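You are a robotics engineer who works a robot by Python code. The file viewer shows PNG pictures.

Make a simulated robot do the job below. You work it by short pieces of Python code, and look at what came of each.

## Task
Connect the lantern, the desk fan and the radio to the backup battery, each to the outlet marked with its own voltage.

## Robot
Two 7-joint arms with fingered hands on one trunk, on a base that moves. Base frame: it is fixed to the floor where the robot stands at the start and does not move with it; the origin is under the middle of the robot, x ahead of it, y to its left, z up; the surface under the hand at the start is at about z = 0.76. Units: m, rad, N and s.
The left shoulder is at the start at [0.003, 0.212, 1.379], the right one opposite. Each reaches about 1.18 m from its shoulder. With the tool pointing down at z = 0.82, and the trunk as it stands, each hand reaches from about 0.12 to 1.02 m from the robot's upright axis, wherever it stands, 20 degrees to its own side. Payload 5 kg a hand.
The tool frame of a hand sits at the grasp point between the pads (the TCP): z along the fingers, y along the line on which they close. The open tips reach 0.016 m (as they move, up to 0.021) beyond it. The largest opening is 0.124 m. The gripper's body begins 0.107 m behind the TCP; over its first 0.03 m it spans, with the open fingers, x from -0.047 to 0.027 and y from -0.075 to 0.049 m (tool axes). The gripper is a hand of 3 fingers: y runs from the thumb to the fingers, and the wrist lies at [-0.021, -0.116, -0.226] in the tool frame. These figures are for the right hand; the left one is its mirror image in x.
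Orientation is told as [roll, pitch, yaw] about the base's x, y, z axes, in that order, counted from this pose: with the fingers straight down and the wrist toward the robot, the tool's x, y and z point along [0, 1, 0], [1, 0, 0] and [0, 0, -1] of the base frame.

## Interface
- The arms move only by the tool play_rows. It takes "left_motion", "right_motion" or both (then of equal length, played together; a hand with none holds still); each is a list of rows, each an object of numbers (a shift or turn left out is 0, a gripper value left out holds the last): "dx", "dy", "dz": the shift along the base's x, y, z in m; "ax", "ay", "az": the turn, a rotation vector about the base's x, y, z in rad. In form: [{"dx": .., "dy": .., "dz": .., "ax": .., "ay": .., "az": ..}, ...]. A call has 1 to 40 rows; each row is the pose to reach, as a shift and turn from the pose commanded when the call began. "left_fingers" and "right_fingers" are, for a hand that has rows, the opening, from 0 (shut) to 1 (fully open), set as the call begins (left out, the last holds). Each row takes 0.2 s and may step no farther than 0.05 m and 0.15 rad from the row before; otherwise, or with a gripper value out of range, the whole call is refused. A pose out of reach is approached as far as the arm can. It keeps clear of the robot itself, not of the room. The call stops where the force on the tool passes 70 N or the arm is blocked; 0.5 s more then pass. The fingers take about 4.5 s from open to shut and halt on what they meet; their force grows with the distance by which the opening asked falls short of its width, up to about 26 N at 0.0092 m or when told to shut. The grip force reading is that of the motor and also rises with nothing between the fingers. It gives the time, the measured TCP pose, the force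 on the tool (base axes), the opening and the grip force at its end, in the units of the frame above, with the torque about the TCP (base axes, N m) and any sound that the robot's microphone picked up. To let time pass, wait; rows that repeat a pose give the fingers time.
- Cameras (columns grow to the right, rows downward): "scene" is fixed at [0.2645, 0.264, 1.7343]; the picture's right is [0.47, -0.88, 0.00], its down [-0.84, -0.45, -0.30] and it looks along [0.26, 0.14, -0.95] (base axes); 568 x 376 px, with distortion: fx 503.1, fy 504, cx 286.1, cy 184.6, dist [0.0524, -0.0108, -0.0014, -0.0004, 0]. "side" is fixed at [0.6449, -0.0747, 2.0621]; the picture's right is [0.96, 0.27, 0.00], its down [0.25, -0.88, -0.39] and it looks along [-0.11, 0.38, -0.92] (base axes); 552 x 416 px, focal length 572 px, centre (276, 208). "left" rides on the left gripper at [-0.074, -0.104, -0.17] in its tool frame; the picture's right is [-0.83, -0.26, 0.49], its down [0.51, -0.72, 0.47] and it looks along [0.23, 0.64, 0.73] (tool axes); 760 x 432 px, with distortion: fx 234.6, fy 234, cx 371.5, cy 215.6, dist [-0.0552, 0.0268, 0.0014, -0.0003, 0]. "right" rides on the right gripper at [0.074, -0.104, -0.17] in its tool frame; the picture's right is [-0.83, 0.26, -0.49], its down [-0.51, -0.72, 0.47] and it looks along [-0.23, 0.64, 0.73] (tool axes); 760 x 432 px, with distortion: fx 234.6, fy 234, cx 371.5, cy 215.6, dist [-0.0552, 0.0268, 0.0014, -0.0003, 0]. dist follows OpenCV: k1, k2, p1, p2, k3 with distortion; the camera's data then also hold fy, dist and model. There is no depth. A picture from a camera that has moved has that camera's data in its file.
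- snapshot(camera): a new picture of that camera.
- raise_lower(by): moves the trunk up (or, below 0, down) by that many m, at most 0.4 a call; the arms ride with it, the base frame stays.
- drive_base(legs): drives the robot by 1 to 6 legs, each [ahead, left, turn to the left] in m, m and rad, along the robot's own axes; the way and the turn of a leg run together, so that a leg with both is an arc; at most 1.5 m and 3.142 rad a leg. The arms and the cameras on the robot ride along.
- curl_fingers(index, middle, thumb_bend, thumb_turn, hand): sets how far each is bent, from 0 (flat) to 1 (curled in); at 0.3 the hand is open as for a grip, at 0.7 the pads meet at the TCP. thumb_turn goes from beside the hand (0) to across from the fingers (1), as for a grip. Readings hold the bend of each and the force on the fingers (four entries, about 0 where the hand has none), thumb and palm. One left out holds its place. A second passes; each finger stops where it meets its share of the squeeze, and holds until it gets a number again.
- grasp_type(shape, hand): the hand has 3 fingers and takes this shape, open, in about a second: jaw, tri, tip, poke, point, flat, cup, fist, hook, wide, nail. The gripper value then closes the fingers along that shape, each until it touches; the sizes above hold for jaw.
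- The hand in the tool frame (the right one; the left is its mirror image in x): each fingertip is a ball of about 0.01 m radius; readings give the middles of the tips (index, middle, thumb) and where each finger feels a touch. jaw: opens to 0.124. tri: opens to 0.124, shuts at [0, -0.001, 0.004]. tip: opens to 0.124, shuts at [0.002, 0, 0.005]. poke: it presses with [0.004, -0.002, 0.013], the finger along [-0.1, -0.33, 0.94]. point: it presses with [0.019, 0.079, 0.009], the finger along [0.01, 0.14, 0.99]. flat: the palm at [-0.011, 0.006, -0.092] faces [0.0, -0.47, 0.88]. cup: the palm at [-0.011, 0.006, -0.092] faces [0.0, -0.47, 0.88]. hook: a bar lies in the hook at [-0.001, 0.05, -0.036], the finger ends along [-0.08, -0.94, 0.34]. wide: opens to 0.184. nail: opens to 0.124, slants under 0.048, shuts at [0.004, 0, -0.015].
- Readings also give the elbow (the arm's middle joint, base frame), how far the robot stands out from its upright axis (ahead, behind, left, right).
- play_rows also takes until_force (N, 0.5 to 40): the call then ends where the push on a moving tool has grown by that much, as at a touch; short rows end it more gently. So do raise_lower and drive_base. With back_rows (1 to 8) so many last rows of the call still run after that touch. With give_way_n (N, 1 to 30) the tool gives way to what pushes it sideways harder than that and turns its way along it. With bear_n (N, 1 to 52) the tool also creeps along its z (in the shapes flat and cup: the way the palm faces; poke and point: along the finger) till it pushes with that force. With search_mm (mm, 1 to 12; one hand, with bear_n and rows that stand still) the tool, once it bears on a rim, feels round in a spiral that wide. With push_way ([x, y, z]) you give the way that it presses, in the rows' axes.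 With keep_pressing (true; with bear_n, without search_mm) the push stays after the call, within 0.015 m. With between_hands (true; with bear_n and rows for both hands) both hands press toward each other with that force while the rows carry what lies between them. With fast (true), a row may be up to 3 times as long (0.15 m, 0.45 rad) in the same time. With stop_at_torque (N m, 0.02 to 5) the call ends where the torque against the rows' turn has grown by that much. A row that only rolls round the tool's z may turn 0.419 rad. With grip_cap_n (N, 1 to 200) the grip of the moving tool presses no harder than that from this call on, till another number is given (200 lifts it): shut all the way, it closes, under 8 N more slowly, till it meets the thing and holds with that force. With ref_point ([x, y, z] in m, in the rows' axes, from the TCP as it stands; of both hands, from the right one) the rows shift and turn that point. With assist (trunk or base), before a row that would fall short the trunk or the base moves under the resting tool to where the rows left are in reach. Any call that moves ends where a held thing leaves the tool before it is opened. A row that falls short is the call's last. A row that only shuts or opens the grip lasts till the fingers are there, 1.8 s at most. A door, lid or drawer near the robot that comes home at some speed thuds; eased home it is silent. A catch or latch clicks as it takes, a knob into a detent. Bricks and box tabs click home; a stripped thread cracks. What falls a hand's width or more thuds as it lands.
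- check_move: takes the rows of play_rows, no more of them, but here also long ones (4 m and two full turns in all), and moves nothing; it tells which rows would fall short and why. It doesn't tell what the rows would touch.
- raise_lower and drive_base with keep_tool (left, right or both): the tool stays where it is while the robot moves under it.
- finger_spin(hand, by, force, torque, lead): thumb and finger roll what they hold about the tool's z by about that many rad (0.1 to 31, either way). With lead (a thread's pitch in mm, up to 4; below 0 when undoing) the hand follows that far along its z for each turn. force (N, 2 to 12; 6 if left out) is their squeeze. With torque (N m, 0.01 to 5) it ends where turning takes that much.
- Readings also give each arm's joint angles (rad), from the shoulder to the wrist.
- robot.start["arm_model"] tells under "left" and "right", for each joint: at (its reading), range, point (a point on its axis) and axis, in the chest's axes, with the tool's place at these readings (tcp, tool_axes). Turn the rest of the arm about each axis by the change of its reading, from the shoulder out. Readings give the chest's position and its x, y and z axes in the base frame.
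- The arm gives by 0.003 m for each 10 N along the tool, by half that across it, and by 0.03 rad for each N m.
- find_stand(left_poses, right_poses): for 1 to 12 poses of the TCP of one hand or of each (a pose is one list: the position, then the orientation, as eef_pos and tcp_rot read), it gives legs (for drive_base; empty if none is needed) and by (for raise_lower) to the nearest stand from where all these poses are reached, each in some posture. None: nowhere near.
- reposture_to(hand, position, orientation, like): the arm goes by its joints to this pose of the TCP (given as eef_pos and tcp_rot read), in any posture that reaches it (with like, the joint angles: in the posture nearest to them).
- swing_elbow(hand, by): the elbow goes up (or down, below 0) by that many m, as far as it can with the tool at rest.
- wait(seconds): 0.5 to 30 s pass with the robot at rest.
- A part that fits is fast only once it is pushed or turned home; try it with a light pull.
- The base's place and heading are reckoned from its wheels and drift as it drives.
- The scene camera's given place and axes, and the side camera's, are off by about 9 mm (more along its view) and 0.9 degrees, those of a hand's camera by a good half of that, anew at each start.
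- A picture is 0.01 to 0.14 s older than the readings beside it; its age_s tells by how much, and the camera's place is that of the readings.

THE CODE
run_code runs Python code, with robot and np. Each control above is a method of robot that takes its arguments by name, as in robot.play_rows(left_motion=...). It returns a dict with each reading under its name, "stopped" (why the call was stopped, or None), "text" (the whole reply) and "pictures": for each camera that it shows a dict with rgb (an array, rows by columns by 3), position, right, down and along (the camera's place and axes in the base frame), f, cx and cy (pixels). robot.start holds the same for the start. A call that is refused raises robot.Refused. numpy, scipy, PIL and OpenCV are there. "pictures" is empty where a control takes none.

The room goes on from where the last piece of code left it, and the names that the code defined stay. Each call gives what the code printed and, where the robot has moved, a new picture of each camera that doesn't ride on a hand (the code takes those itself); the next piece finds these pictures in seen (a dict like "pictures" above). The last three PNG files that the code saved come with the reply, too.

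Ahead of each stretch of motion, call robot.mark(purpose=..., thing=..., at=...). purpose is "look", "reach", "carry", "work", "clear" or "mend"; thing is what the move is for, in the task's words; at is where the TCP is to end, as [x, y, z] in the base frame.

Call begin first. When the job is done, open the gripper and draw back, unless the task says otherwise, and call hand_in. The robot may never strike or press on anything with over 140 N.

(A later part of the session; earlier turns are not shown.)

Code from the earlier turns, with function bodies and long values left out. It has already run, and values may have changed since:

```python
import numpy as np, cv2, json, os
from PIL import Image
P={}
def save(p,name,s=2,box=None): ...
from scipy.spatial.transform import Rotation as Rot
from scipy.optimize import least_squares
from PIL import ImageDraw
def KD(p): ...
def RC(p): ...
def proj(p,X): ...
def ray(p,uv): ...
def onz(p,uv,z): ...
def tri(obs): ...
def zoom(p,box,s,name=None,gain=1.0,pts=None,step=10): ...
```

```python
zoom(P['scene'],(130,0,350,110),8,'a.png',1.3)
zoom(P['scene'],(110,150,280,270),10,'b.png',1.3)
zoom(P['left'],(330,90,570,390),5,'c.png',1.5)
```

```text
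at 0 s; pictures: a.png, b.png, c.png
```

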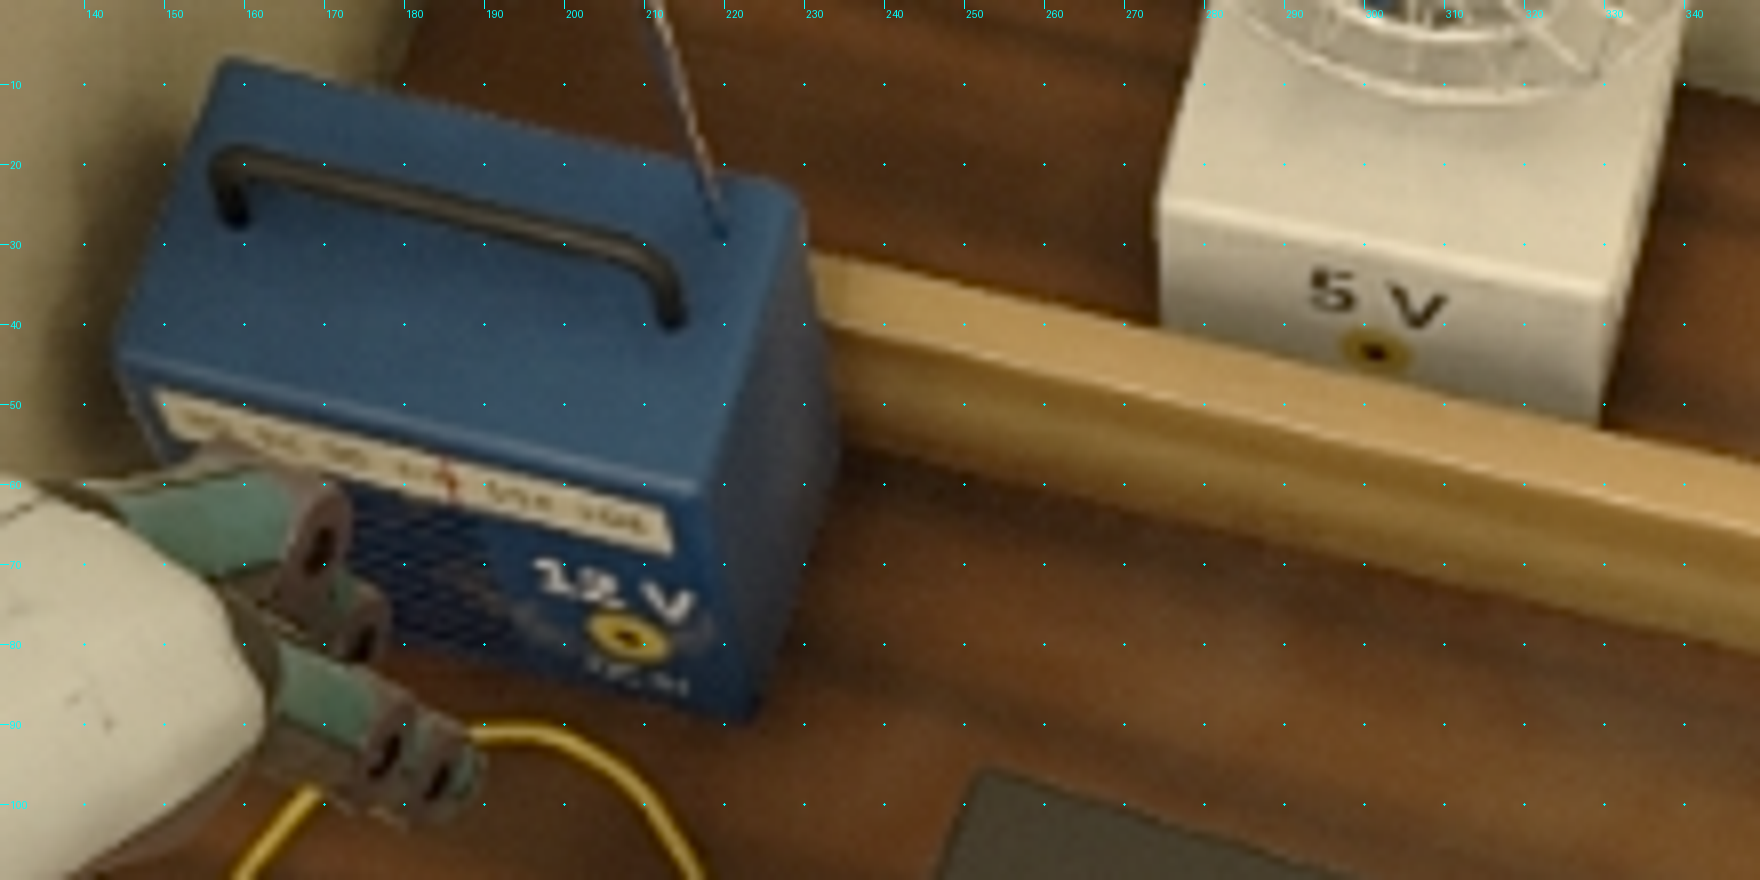

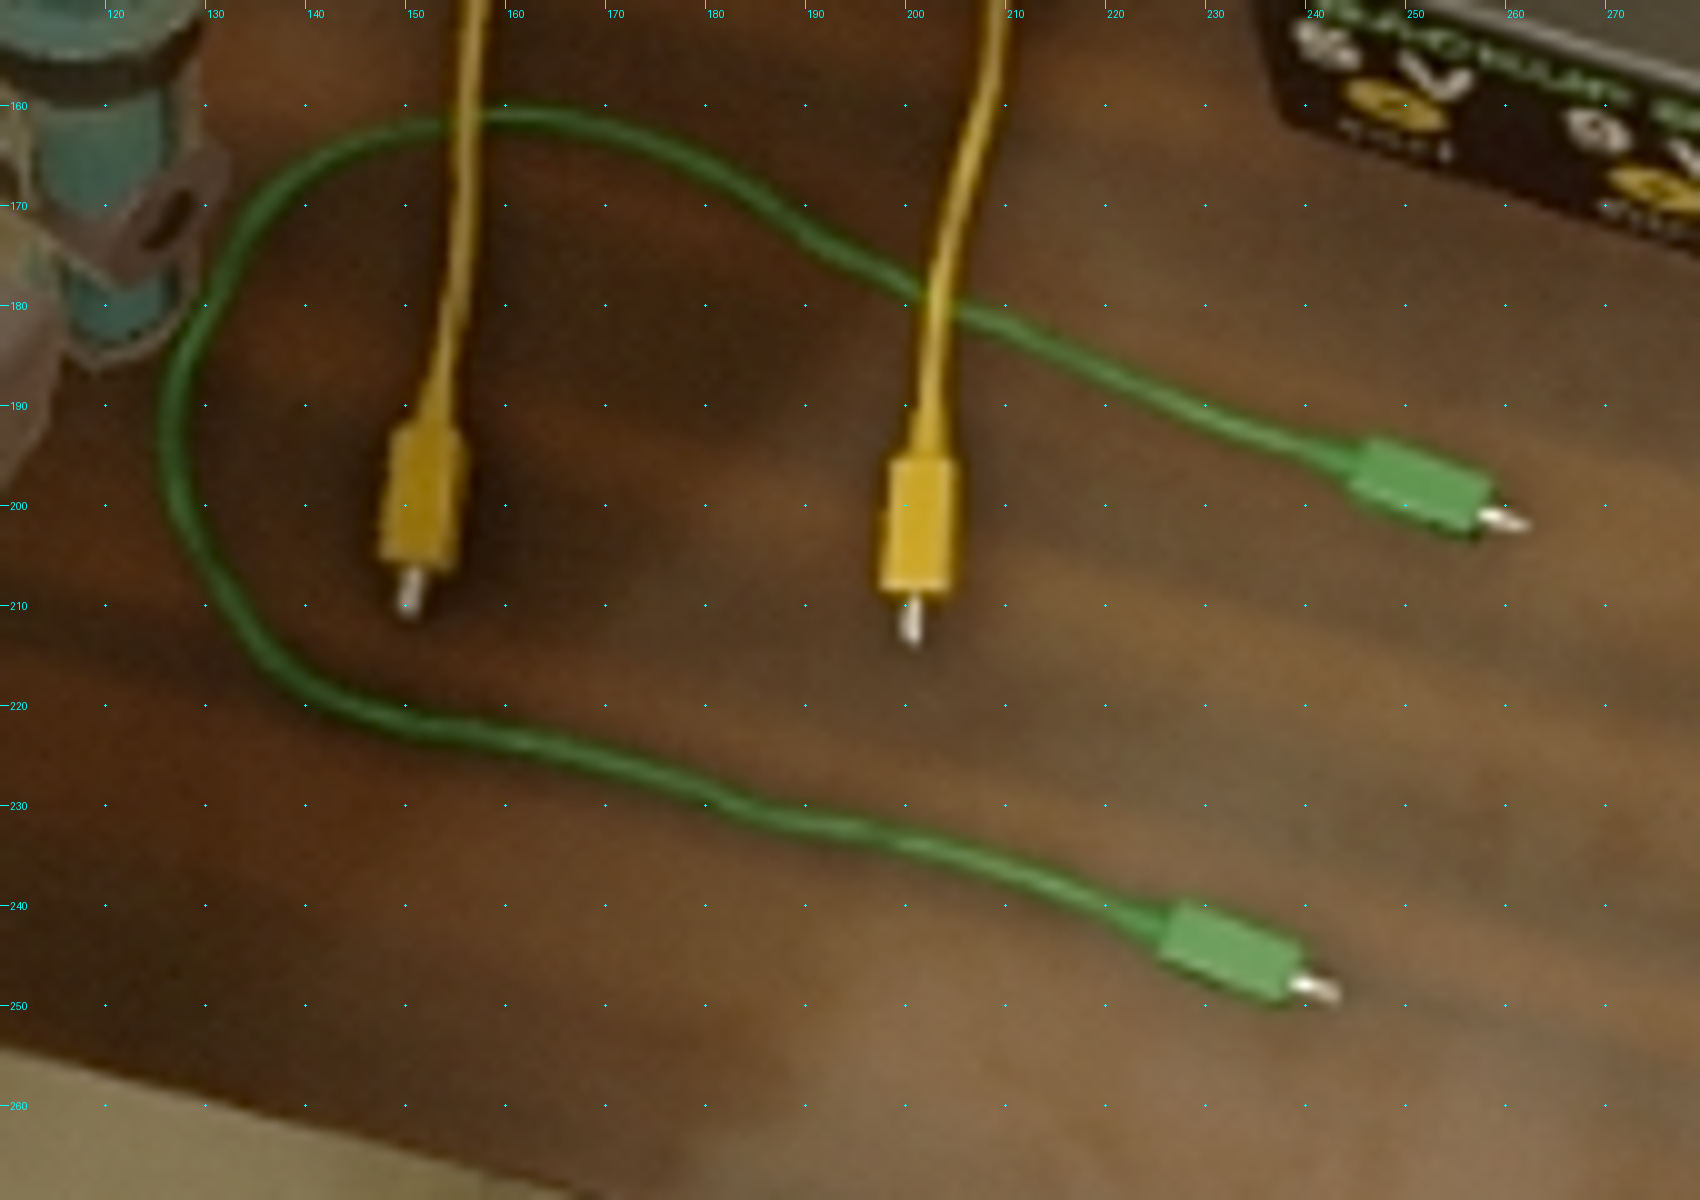

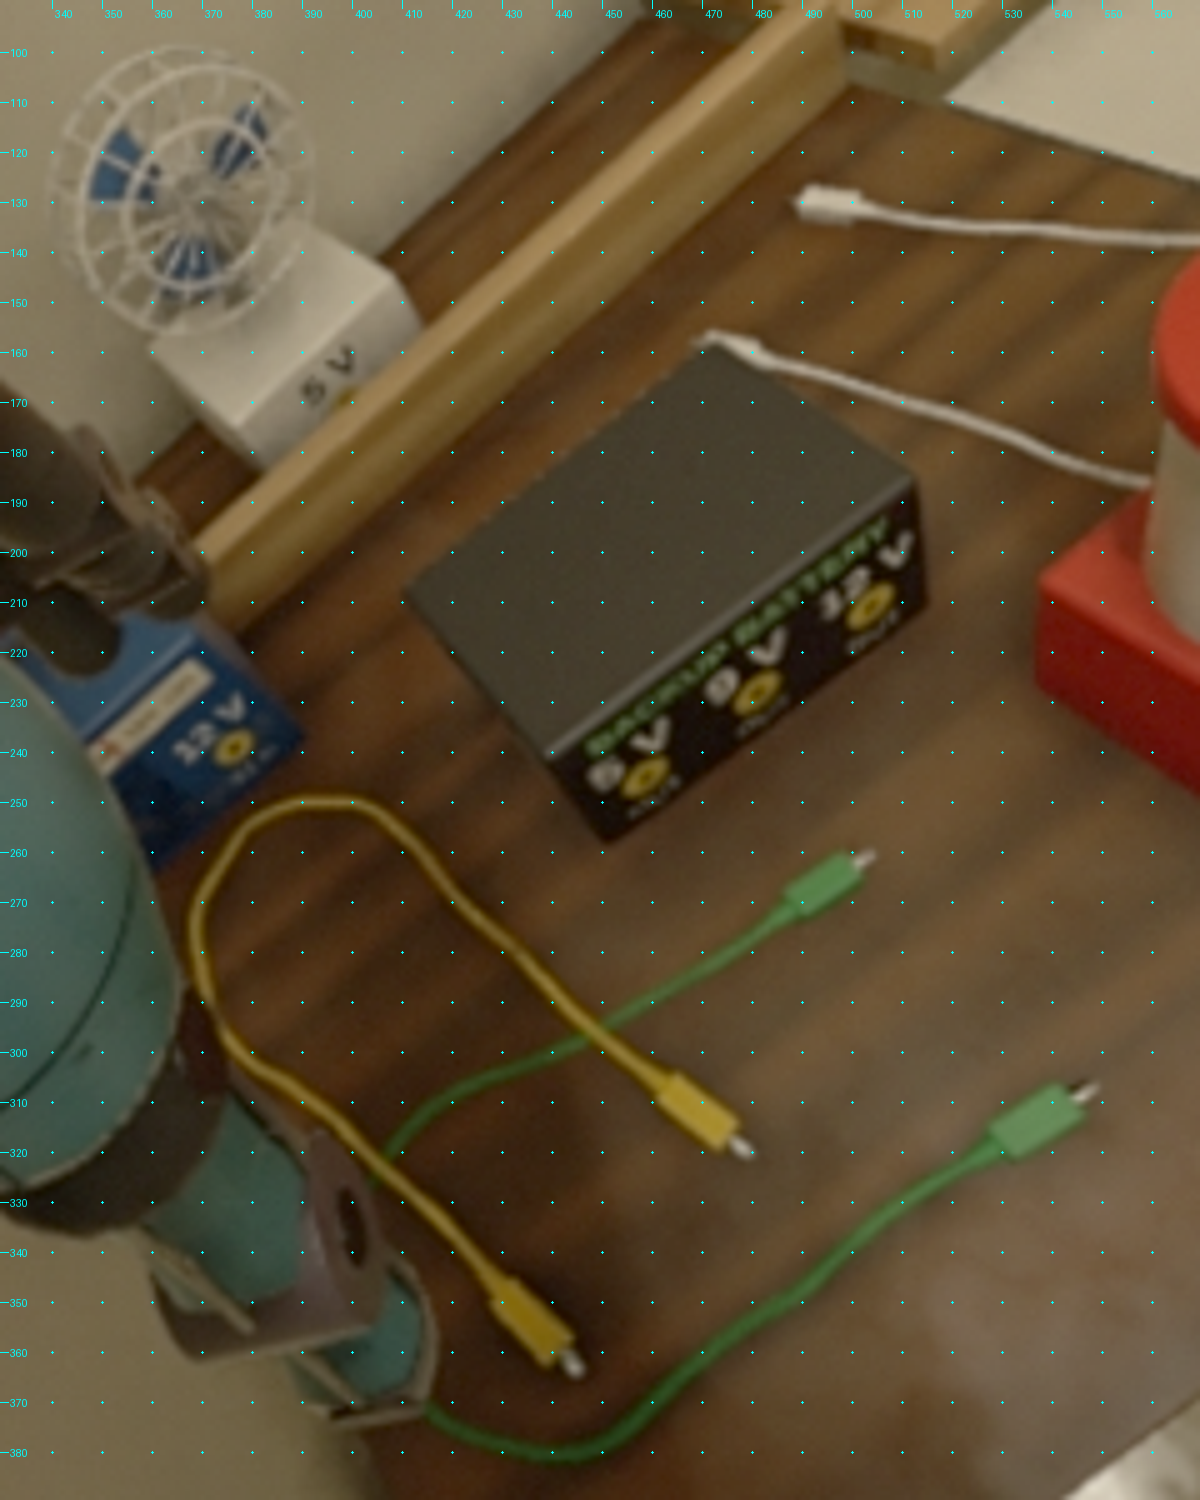

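```python
zoom(P['scene'],(225,85,465,280),7,'a.png',1.3)
zoom(P['right'],(0,30,300,260),5,'b.png',1.5)
zoom(P['left'],(520,90,690,270),8,'c.png',1.5)
```

```text
at 0 s; pictures: a.png, b.png, c.png
```

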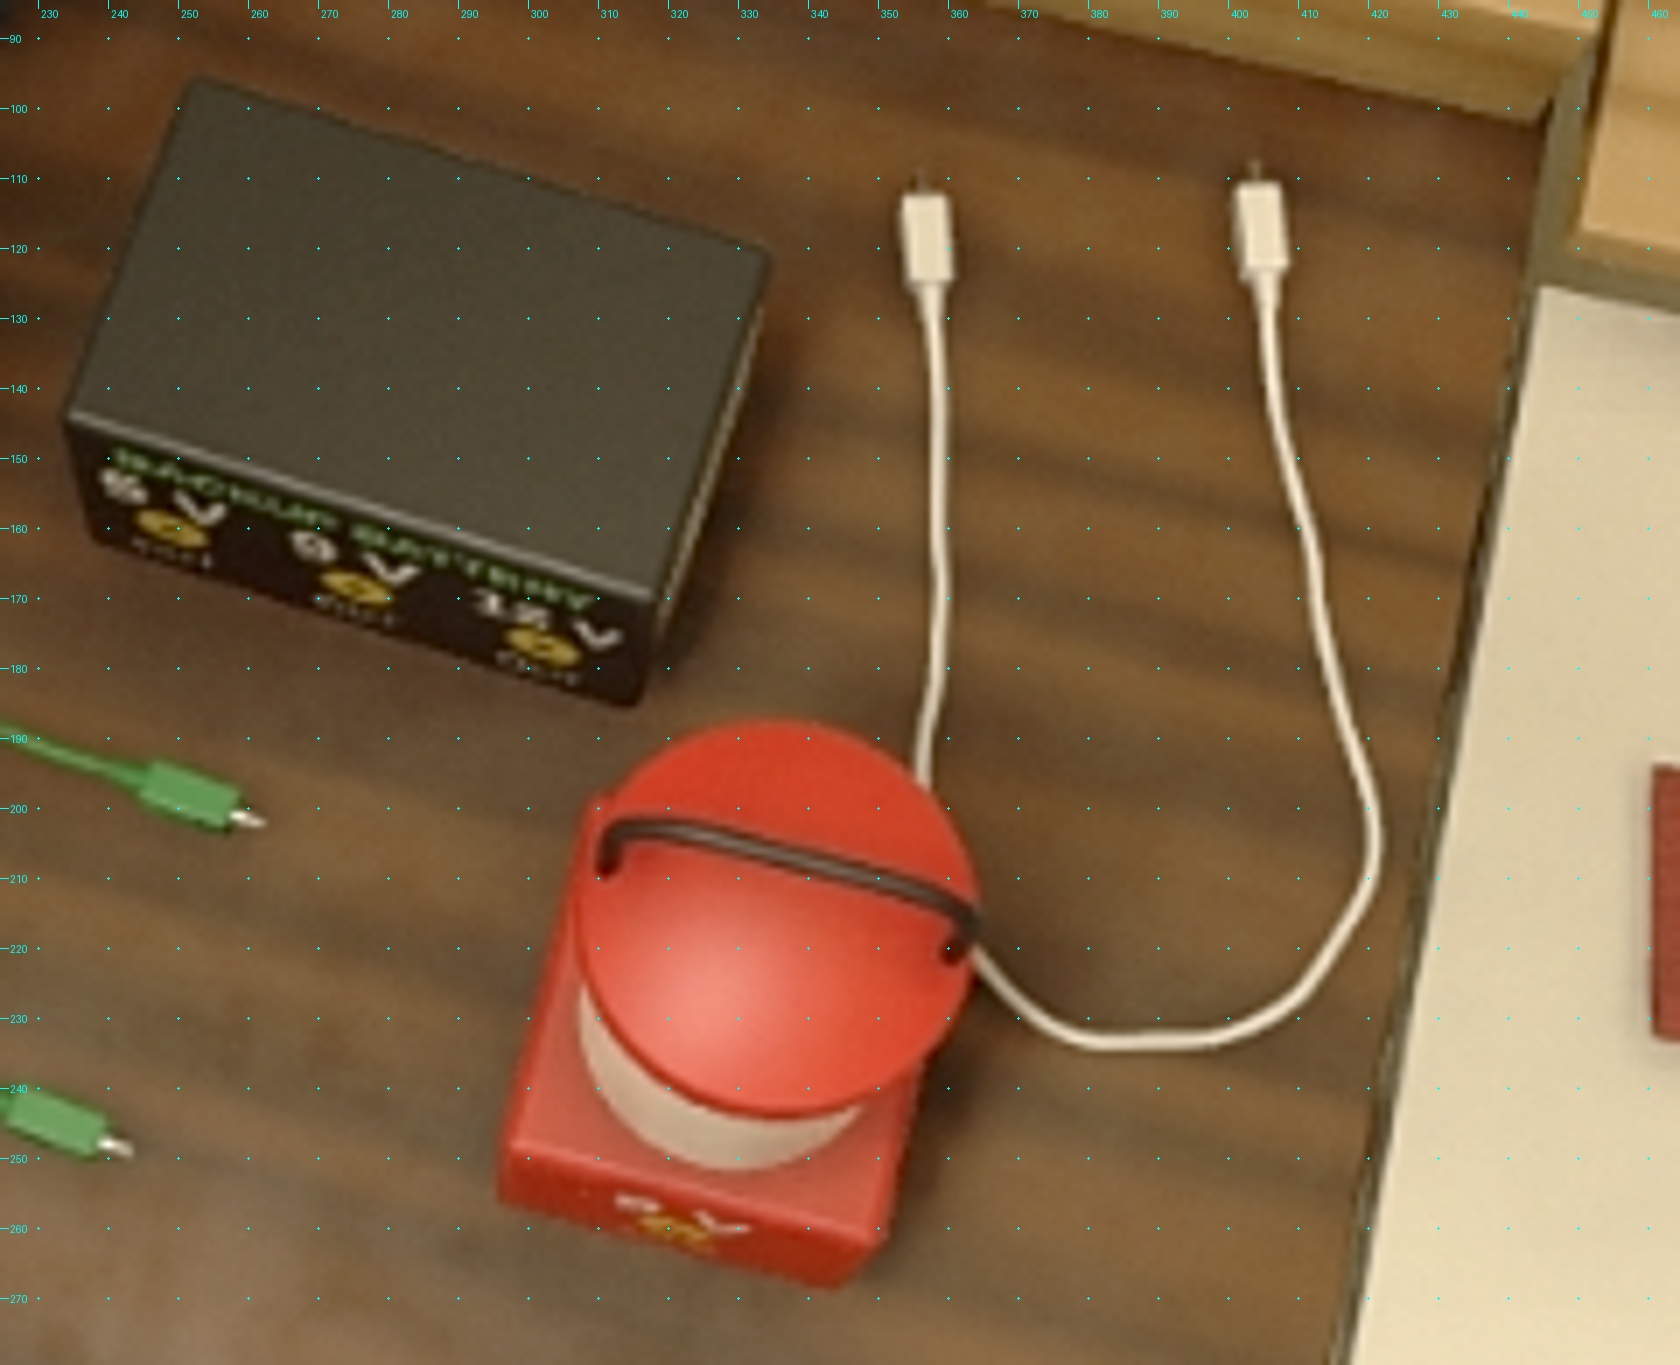

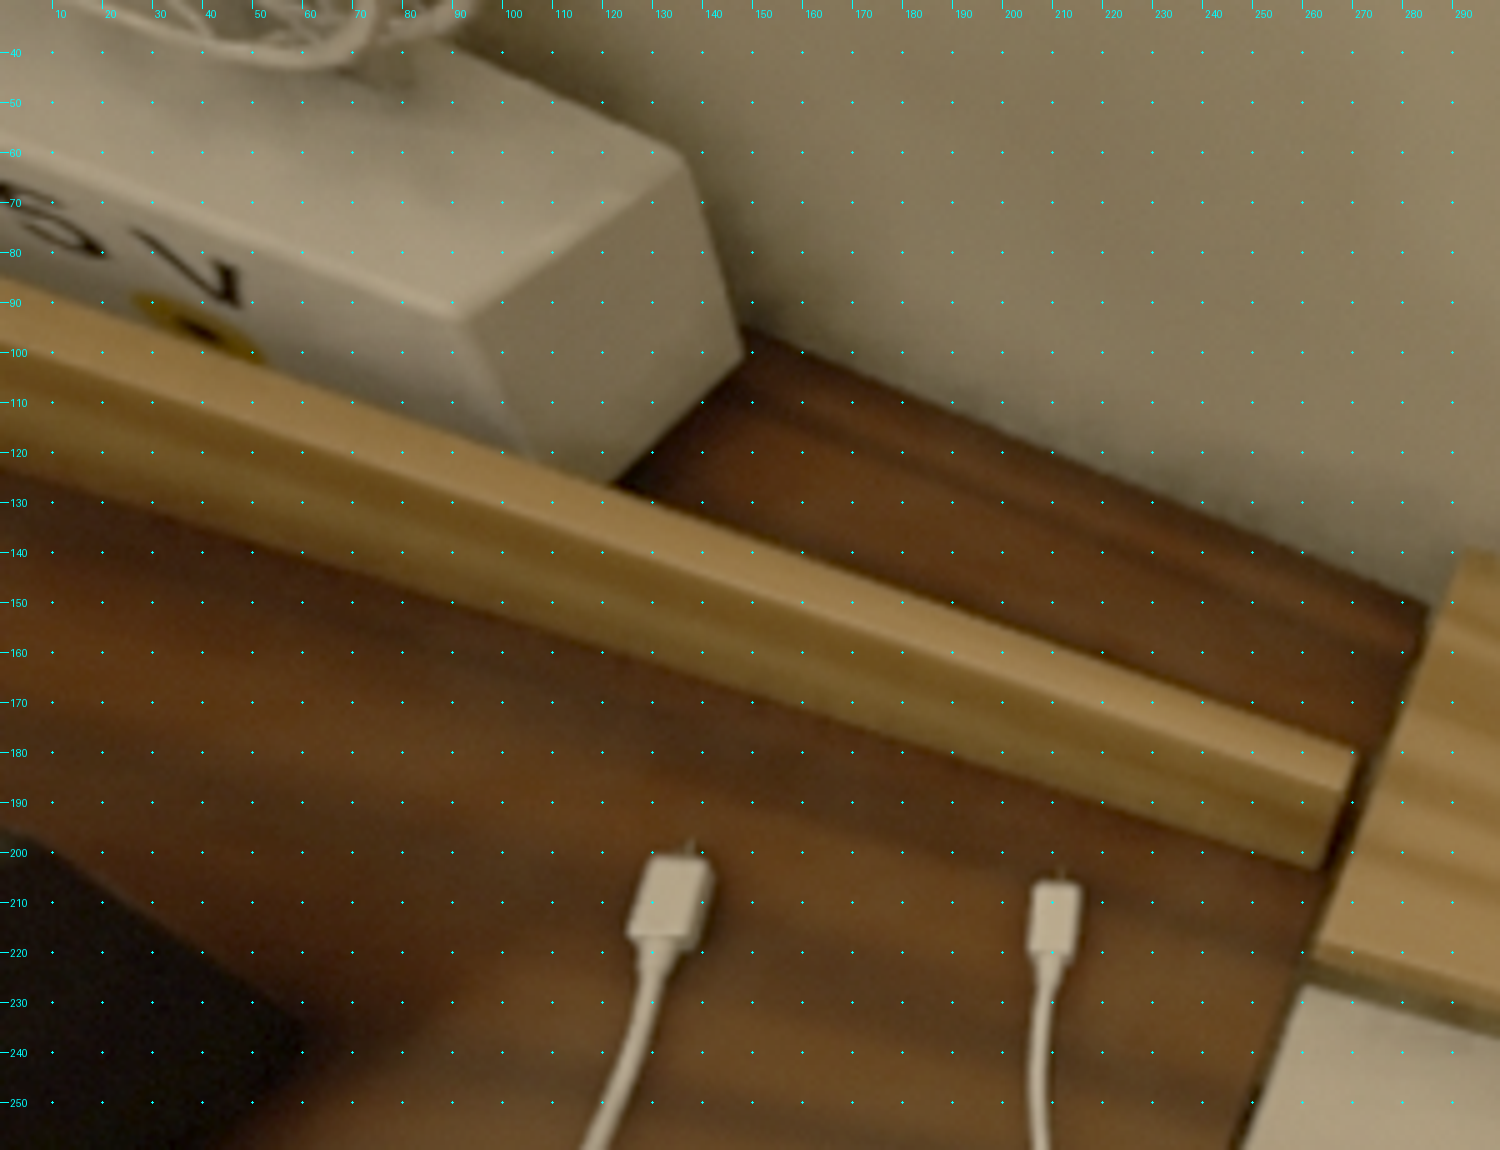

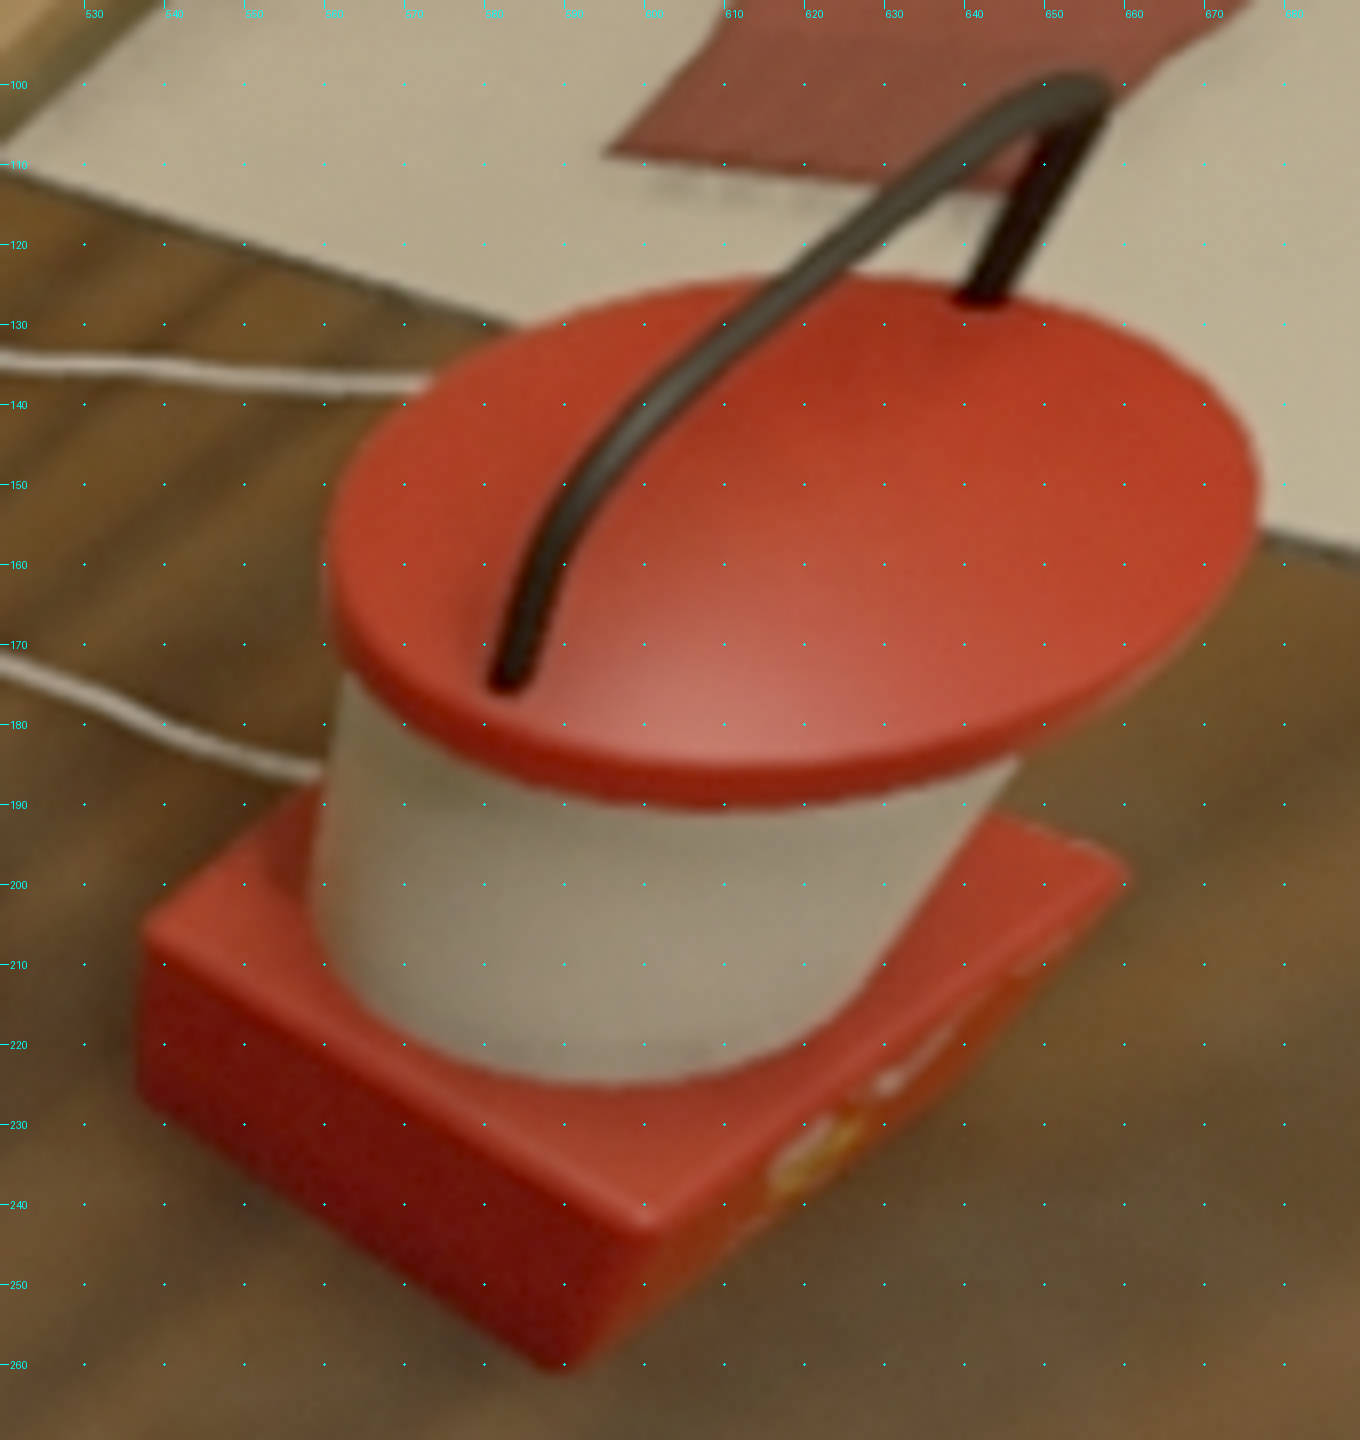

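```python
PIC={'sc0':('scene',P['scene']),'si0':('side',P['side']),'l0':('left',P['left']),'r0':('right',P['right'])}
OBS={
'Y1':{'sc0':(151.7,199.3),'si0':(248.8,138),'l0':(436,354)},
'Y1t':{'sc0':(150.2,211),'si0':(239.3,139),'l0':(445.7,364.3)},
'Y2':{'sc0':(201.3,202),'si0':(254,171.3),'l0':(469.3,311.8)},
'Y2t':{'sc0':(200.5,214),'si0':(244.8,173),'l0':(480.3,320.8)},
'G1':{'sc0':(232.5,244.7),'si0':(225.5,200.9),'l0':(537,314)},
'G1t':{'sc0':(243.5,249),'si0':(223.8,210),'l0':(549,306.7)},
'G2':{'sc0':(251.5,198),'si0':(265.4,205.9),'l0':(494.3,266.5)},
'G2t':{'sc0':(262.4,202.2),'si0':(264,215.3),'l0':(504.3,260.2)},
'W1':{'sc0':(357,118.7),'si0':(356.3,274.7),'r0':(133.7,210)},
'W2':{'sc0':(404.7,117),'si0':(369.5,315.7),'l0':(495.3,130.3),'r0':(210.5,213.7)},
'W1t':{'sc0':(356,109),'si0':(365.7,272.8),'r0':(137.8,197.3)},
'W2t':{'sc0':(403.7,107.3),'si0':(378.8,313.7),'r0':(212,202.5)},
'B5':{'sc0':(249.1,160),'l0':(458.7,245)},
'B9':{'sc0':(275.5,168.5),'l0':(481,228.3)},
'B12':{'sc0':(302.2,177),'l0':(503.7,210.8)},
'R':{'sc0':(208,79),'l0':(376.3,239.2)},
'F':{'sc0':(301.5,43.5),'r0':(39.7,96),'si0':(408.3,211)},
'bFL':{'sc0':(234,143.3),'si0':(295.2,172.7),'l0':(439,241.3)},
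'bFR':{'sc0':(318.3,170),'si0':(288.7,238.8),'l0':(512.5,185)},
'bBL':{'sc0':(252,95),'si0':(340.5,177.2),'l0':(410,208.3)},
'bBR':{'sc0':(335,120.7),'si0':(336,243),'l0':(472,158.3)},
'bFRb':{'sc0':(315.3,186),'si0':(287.5,252.3),'l0':(515.3,210.3)},
'bFLb':{'sc0':(237.7,161.8),'l0':(451.3,258.7)},
'lFL':{'sc0':(296.5,248.5),'l0':(600.3,242.5)},
'lFR':{'sc0':(350.5,262),'si0':(221,278),'l0':(661,198.5)},
'lBL':{'sc0':(309.5,197.5),'si0':(266.5,239),'l0':(537.2,205.3)},
'lFLb':{'sc0':(295.5,256.3),'l0':(589.7,262)},
'lFRb':{'sc0':(345,269),'si0':(223.3,288.3)},
'L':{'sc0':(321,260),'l0':(621.8,234.5)},
'lh1':{'sc0':(311,208.8),'si0':(242.3,223.7),'l0':(583,175)},
'lh2':{'sc0':(360.3,221),'si0':(239.8,260.3),'l0':(641.8,126.7)},
'rFR':{'sc0':(216.5,61),'si0':(358,143.3)},
'rFL':{'sc0':(143.7,43.5),'si0':(356.5,91.3)},
'rBR':{'sc0':(228.7,23),'si0':(394.2,144)},
'rBL':{'sc0':(157.3,6.3),'si0':(392,92.3)},
'rFRb':{'sc0':(223.5,90),'si0':(351.7,165.3),'l0':(391,237)},
'ant':{'sc0':(219.7,28.7),'si0':(387,138.7)},
'fFR':{'sc0':(330.7,36),'si0':(415.5,228.5),'r0':(91,93),'l0':(407.7,144)},
'fFL':{'sc0':(274,24.7),'si0':(410.7,181.3),'l0':(375.5,175.5)},
'fBR':{'si0':(462.5,228.5),'r0':(136,60.3)},
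'fBRb':{'si0':(451.5,240.5),'r0':(148.7,101)},
'railb':{'sc0':(444,102.5),'r0':(263.3,203.7),'l0':(499.3,106)},
'railt':{'sc0':(453,89.3),'r0':(267.5,188),'si0':(400.8,346.5)},
'tFL':{'sc0':(92,248.5),'si0':(204.8,110.8)},
'sock':{'sc0':(460.5,193.8),'l0':(594.8,108.5),'r0':(269,307)},
}
def corr(p,c):
    q=dict(p);R=RC(p);R2=R@Rot.from_rotvec(c[3:]).as_matrix()
    q['position']=p['position']+R@c[:3];q['right'],q['down'],q['along']=R2.T;return q
CAMS=['scene','side','left','right']
CAL={c:np.zeros(6) for c in CAMS}
def BA(extra=None,verbose=True):
    names=[n for n in OBS if len(OBS[n])>1]
    X0=np.array([tri([(corr(PIC[k][1],CAL[PIC[k][0]]),uv) for k,uv in OBS[n].items()])[0] for n in names])
    idx={k:[i for i,n in enumerate(names) if k in OBS[n]] for k in PIC}
    uvs={k:np.array([OBS[names[i]][k] for i in idx[k]]) for k in PIC}
    def f(x):
        C=x[:24].reshape(4,6);X=x[24:].reshape(-1,3);r=[]
        for k,(cam,p) in PIC.items():
            if idx[k]: r.append(((proj(corr(p,C[CAMS.index(cam)]),X[idx[k]])-uvs[k])/0.4).ravel())
        for i in range(4):
            s=1 if i<2 else .55
            r.append(C[i]/(s*np.array([.006,.006,.009,.01,.01,.01])))
        if extra: r.append(np.array(extra(dict(zip(names,X)),dict(zip(CAMS,C)))))
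        return np.concatenate(r)
    s=least_squares(f,np.r_[np.concatenate([CAL[c] for c in CAMS]),X0.ravel()],loss='soft_l1',f_scale=2,x_scale=0.01)
    for i,c in enumerate(CAMS): CAL[c]=s.x[6*i:6*i+6]
    W=dict(zip(names,s.x[24:].reshape(-1,3)))
    if verbose:
        print(CAL,s.cost)
        for n in names: print(n,W[n],[round(float(np.linalg.norm(proj(corr(PIC[k][1],CAL[PIC[k][0]]),W[n])-uv)),1) for k,uv in OBS[n].items()])
    return W
def ex(W,C):
    z=np.array([W[n][2] for n in ['Y1','Y2','G1','G2','W1','W2']])
    zb=np.array([W[n][2] for n in ['bFL','bFR','bBL','bBR']])
    return np.r_[(z-z.mean())/.001,(zb-zb.mean())/.001]
W=BA(ex)
```

```text
{'scene': array([ 0.0023, -0.0004,  0.0011, -0.0048,  0.011 , -0.0052]), 'side': array([-0.0023, -0.0006, -0.0042, -0.0103,  0.0029, -0.0033]), 'left': array([-0.0012, -0.0009,  0.0042, -0.0016, -0.0067, -0.0025]), 'right': array([-0.0005,  0.0016, -0.0024, -0.0038, -0.0033,  0.0047])} 31.857588861264393
Y1 [0.3774 0.6096 0.772 ] [0.0, 0.3, 0.2]
Y1t [0.3564 0.599  0.7742] [0.3, 0.2, 0.4]
Y2 [0.419  0.5212 0.7724] [0.2, 0.1, 0.2]
Y2t [0.3981 0.5108 0.7717] [0.3, 0.1, 0.2]
G1 [0.3749 0.4249 0.7721] [0.1, 0.1, 0.1]
G1t [0.3781 0.4024 0.7685] [0.3, 0.3, 0.0]
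G2 [0.4732 0.4389 0.7723] [0.1, 0.0, 0.1]
G2t [0.4769 0.4164 0.7678] [0.1, 0.3, 0.1]
W1 [0.7267 0.3304 0.7722] [0.1, 0.1, 0.2]
W2 [0.7775 0.2449 0.7723] [0.1, 0.1, 0.3, 0.1]
W1t [0.747  0.3422 0.7709] [0.2, 0.2, 0.2]
W2t [0.7968 0.2559 0.7734] [0.2, 0.4, 0.3]
B5 [0.5313 0.4752 0.8039] [0.0, 0.0]
B9 [0.5409 0.4215 0.8033] [0.0, 0.0]
B12 [0.5503 0.3676 0.8044] [0.1, 0.1]
R [0.6435 0.6354 0.8049] [0.0, 0.0]
F [0.8088 0.5064 0.8061] [0.3, 0.1, 0.4]
bFL [0.5292 0.5028 0.8612] [0.5, 0.6, 0.2]
bFR [0.5581 0.3415 0.8608] [0.5, 0.3, 0.2]
bBL [0.6322 0.5225 0.8598] [0.2, 0.3, 0.7]
bBR [0.6611 0.3603 0.8603] [0.7, 0.6, 0.3]
bFRb [0.5573 0.3402 0.7679] [0.2, 0.1, 0.2]
bFLb [0.5278 0.5023 0.7676] [0.3, 0.3]
lFL [0.415  0.3094 0.85  ] [0.5, 0.3]
lFR [0.4374 0.2159 0.8476] [1.1, 0.7, 0.7]
lBL [0.5083 0.3321 0.8479] [0.3, 0.1, 0.2]
lFLb [0.4142 0.3083 0.7672] [0.2, 0.1]
lFRb [0.4375 0.214  0.769 ] [0.1, 0.1]
L [0.4242 0.2619 0.8054] [0.2, 0.1]
lh1 [0.463  0.3127 0.9607] [0.4, 0.2, 0.2]
lh2 [0.482  0.2354 0.9627] [0.4, 0.3, 0.2]
rFR [0.652  0.6091 0.883 ] [0.1, 0.2]
rFL [0.6161 0.7476 0.8851] [0.0, 0.1]
rBR [0.7341 0.63   0.8841] [0.1, 0.1]
rBL [0.7003 0.7718 0.8807] [0.0, 0.1]
rFRb [0.6515 0.6078 0.7699] [0.1, 0.0, 0.1]
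ant [0.7149 0.639  0.8841] [0.0, 0.0]
fFR [0.8271 0.4505 0.8486] [0.3, 0.2, 0.2, 0.5]
fFL [0.7946 0.5642 0.8479] [0.3, 0.2, 0.3]
fBR [0.9297 0.4803 0.8482] [0.2, 0.1]
fBRb [0.9282 0.478  0.7686] [0.1, 0.1]
railb [0.8495 0.1862 0.7687] [0.1, 0.1, 0.2]
railt [0.8507 0.1865 0.8236] [0.2, 0.3, 0.2]
tFL [0.2424 0.656  0.7708] [0.0, 0.1]
sock [0.6815 0.0772 0.7674] [0.4, 0.1, 0.3]
at 0 s; pictures: none, as the robot has not moved
```

```python
def C(k): return corr(PIC[k][1],CAL[PIC[k][0]])
sc,si,l0,r0=C('sc0'),C('si0'),C('l0'),C('r0')
ZT=0.765
a=onz(si,(391.5,157),0.8236);b=onz(si,(400.8,346.5),0.8236)
TH=np.arctan2(-(a-b)[0],(a-b)[1]);print(np.degrees(TH))
RT=Rot.from_euler('z',TH).as_matrix()
def T(X): return (np.array(X)-[0,0,ZT])@RT
def B(U): return np.array(U)@RT.T+[0,0,ZT]
for n in W: print(n,T(W[n]))
print('rail back',T(onz(si,(399,157),0.8236)),T(onz(si,(404.5,250),0.8236)))
print('floor line',[T(onz(si,uv,0)) for uv in [(133,211),(195,213),(113,211),(0,203),(88,205)]], T(onz(sc,(140,374),0)),T(onz(sc,(171,272),0)))
print('table',[T(onz(si,uv,ZT)) for uv in [(204.8,110.8),(448,117.5),(470,353),(184,346)]])
print('fan hub front',T(tri([(si,(433,187.5)),(l0,(369,129.5))])[0]),tri([(si,(433,187.5)),(l0,(369,129.5))])[1])
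def onu(p,uv,u,ax=0):
    o,d=ray(p,uv);o=T(o);d=d@RT;return o+d*(u-o[ax])/d[ax]
print('ant top',onu(si,(400,99.5),T(W['ant'])[1],1))
yc=[(254,137.3),(265,136),(280,133),(293,130),(306,125.3),(317,124),(328,126.5),(338,131),(343,140),(345.5,148),(342,158),(333,165),(324,167),(300,167),(275,168),(260,170.5)]
gc=[(226.5,195),(229.5,182),(232,155),(232,137),(236,130),(246,122),(254,120),(268,121),(276,127),(281,139),(280,150),(275,161),(269,185),(266,200)]
for c in (yc,gc):
    X=np.array([onz(si,uv,ZT+.003) for uv in c]);print(np.linalg.norm(np.diff(X,axis=0),axis=1).sum())
print(robot.check_move(left_motion=[dict(dx=0.1,dy=-0.1,dz=-0.2,az=-1.3)]))
print(robot.find_stand(right_poses=[[0.63,0.63,0.805,0,0,1.8]]))
```

```text
14.097175663933397
Y1 [0.5145 0.4993 0.007 ]
Y1t [0.4916 0.4941 0.0092]
Y2 [0.5333 0.4035 0.0074]
Y2t [0.5105 0.3985 0.0067]
G1 [0.4671 0.3208 0.0071]
G1t [0.4647 0.2982 0.0035]
G2 [0.5659 0.3104 0.0073]
G2t [0.5639 0.2877 0.0028]
W1 [0.7853 0.1435 0.0072]
W2 [0.8137 0.0482 0.0073]
W1t [0.8078 0.1499 0.0059]
W2t [0.8351 0.0541 0.0084]
B5 [0.631  0.3315 0.0389]
B9 [0.6273 0.2771 0.0383]
B12 [0.6232 0.2225 0.0394]
R [0.7789 0.4595 0.0399]
F [0.9077 0.2941 0.0411]
bFL [0.6357 0.3588 0.0962]
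bFR [0.6244 0.1953 0.0958]
bBL [0.7404 0.3527 0.0948]
bBR [0.7289 0.1884 0.0953]
bFRb [0.6234 0.1942 0.0029]
bFLb [0.6342 0.3586 0.0026]
lFL [0.4779 0.199  0.085 ]
lFR [0.4768 0.1028 0.0826]
lBL [0.5739 0.1983 0.0829]
lFLb [0.4768 0.1981 0.0022]
lFRb [0.4764 0.101  0.004 ]
L [0.4752 0.1507 0.0404]
lh1 [0.5252 0.1905 0.1957]
lh2 [0.5248 0.1109 0.1977]
rFR [0.7807 0.4319 0.118 ]
rFL [0.7796 0.5751 0.1201]
rBR [0.8655 0.4322 0.1191]
rBL [0.8672 0.578  0.1157]
rFRb [0.7799 0.4308 0.0049]
ant [0.849  0.4456 0.1191]
fFR [0.912  0.2355 0.0836]
fFL [0.908  0.3536 0.0829]
fBR [1.0187 0.2394 0.0832]
fBRb [1.0167 0.2375 0.0036]
railb [ 0.8692 -0.0263  0.0037]
railt [ 0.8705 -0.0263  0.0586]
tFL [0.3948 0.5772 0.0058]
sock [ 0.6797 -0.0911  0.0024]
rail back [0.8888 0.4302 0.0586] [0.8897 0.1911 0.0586]
floor line [array([ 0.0272,  0.5936, -0.765 ]), array([ 0.2696,  0.5938, -0.765 ]), array([-0.0507,  0.5909, -0.765 ]), array([-0.4976,  0.6089, -0.765 ]), array([-0.152 ,  0.6127, -0.765 ])] [ 0.1126  0.5957 -0.765 ] [ 0.4426  0.6024 -0.765 ]
table [array([0.394 , 0.5809, 0.    ]), array([1.0374, 0.5836, 0.    ]), array([ 1.0368, -0.0262,  0.    ]), array([ 0.3974, -0.0328,  0.    ])]
fan hub front [0.9307 0.2938 0.1835] [np.float64(0.0013638614222927588), np.float64(0.0013638614222926933)]
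ant top [0.8459 0.4456 0.2847]
0.5300642356740197
0.5244554938859098
{'stopped': None, 'text': 'every row is in reach\nleft fingertips at the last pose, as now bent (base frame): [[0.53, 0.382, 0.885], [0.554, 0.388, 0.884], [0.5, 0.522, 0.887]]', 'every row is in reach': '', 'left fingertips at the last pose, as now bent (base frame)': [[0.53, 0.382, 0.885], [0.554, 0.388, 0.884], [0.5, 0.522, 0.887]], 'pictures': {}}
{'stopped': None, 'text': 'legs: [[0.15, 0.225, 0.0]]\nby: -0.1', 'legs': [[0.15, 0.225, 0.0]], 'by': -0.1, 'pictures': {}}
at 0 s; pictures: scene, side
```

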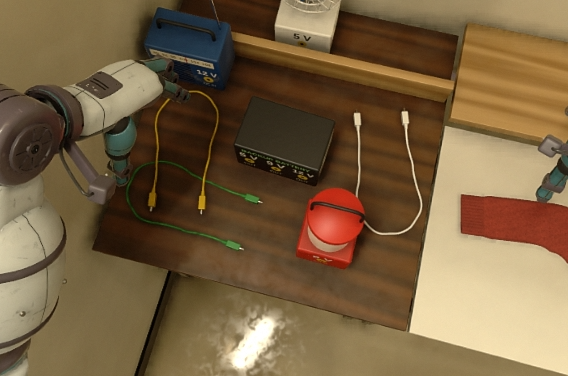

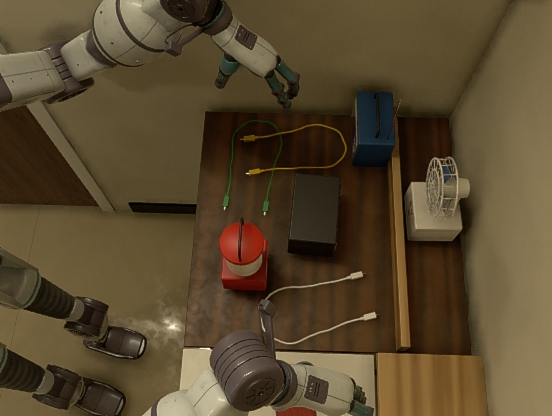

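```python
AM=robot.start['arm_model']
R0=np.array([[0,1,0],[1,0,0],[0,0,-1.]]).T
def Rtool(rpy): return Rot.from_euler('xyz',rpy).as_matrix()@R0
def rpy(R): return Rot.from_matrix(R@R0.T).as_euler('xyz')
def fk(h,q,cp,cR):
    m=AM[h];R=np.eye(3);t=np.zeros(3);pts=[];axs=[]
    for i in range(7):
        p=np.array(m['point'][i]);a=np.array(m['axis'][i]);a=a/np.linalg.norm(a)
        pts.append(R@p+t);axs.append(R@a)
        Ri=cv2.Rodrigues(a*(q[i]-m['at'][i]))[0]
        t=t+R@(p-Ri@p);R=R@Ri
    tcp=R@np.array(m['tcp'])+t;Rt=R@np.array(m['tool_axes']).T
    return np.array(pts)@cR.T+cp,np.array(axs)@cR.T,cR@tcp+cp,cR@Rt
S=robot.start
cp=np.array(S['chest position']);cR=np.array(S['chest axes']).T
allp=[]
for h in ['left','right']:
    pts,axs,tcp,Rt=fk(h,S[h+'_joint angles'],cp,cR)
    print(h,tcp,S[h+'_eef_pos']);print(T(pts));print('tool',(pts[5:]-tcp)@Rt,axs[5:]@Rt)
    allp+=list(pts[2:])+[tcp]+[np.array(S[h+'_eef_pos'])+Rtool(S[h+'_tcp_rot'])@np.array(f) for f in S[h+'_fingertips']]+[P[h]['position']]
zoom(si,(0,0,552,416),3,'a.png',1.2,proj(si,allp),50)
zoom(sc,(0,0,568,376),3,'b.png',1.2,proj(sc,allp),50)
print('toes',onz(si,(146,343),0.03),onz(si,(125,400),0.03),'knee',onz(si,(25,275),0.5))
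```

```text
left [0.4202 0.5528 1.0884] [0.4199, 0.552, 1.0886]
[[0.0349 0.1232 0.6142]
 [0.0553 0.2045 0.6142]
 [0.0611 0.2947 0.5027]
 [0.1071 0.5163 0.2532]
 [0.2262 0.5223 0.3371]
 [0.4353 0.4826 0.549 ]
 [0.4674 0.4746 0.505 ]]
tool [[ 0.0214 -0.1158 -0.2254]
 [ 0.0214 -0.0827 -0.1816]] [[-0.9992  0.0319 -0.0241]
 [-0.     -0.6018 -0.7986]]
right [0.6958 0.0265 1.037 ] [0.6959, 0.0248, 1.0364]
[[-0.0274 -0.125   0.6142]
 [-0.0478 -0.2062  0.6142]
 [ 0.0401 -0.2786  0.5267]
 [ 0.2725 -0.4265  0.333 ]
 [ 0.3846 -0.3423  0.3728]
 [ 0.564  -0.1364  0.4976]
 [ 0.5962 -0.1445  0.4536]]
tool [[-0.0214 -0.1158 -0.2255]
 [-0.0214 -0.0826 -0.1815]] [[-0.5825  0.6492 -0.4891]
 [-0.      0.6018  0.7986]]
toes [0.1209 0.1178 0.03  ] [ 0.1211 -0.08    0.03  ] knee [-0.1548  0.1559  0.5   ]
at 0 s; pictures: a.png, b.png
```

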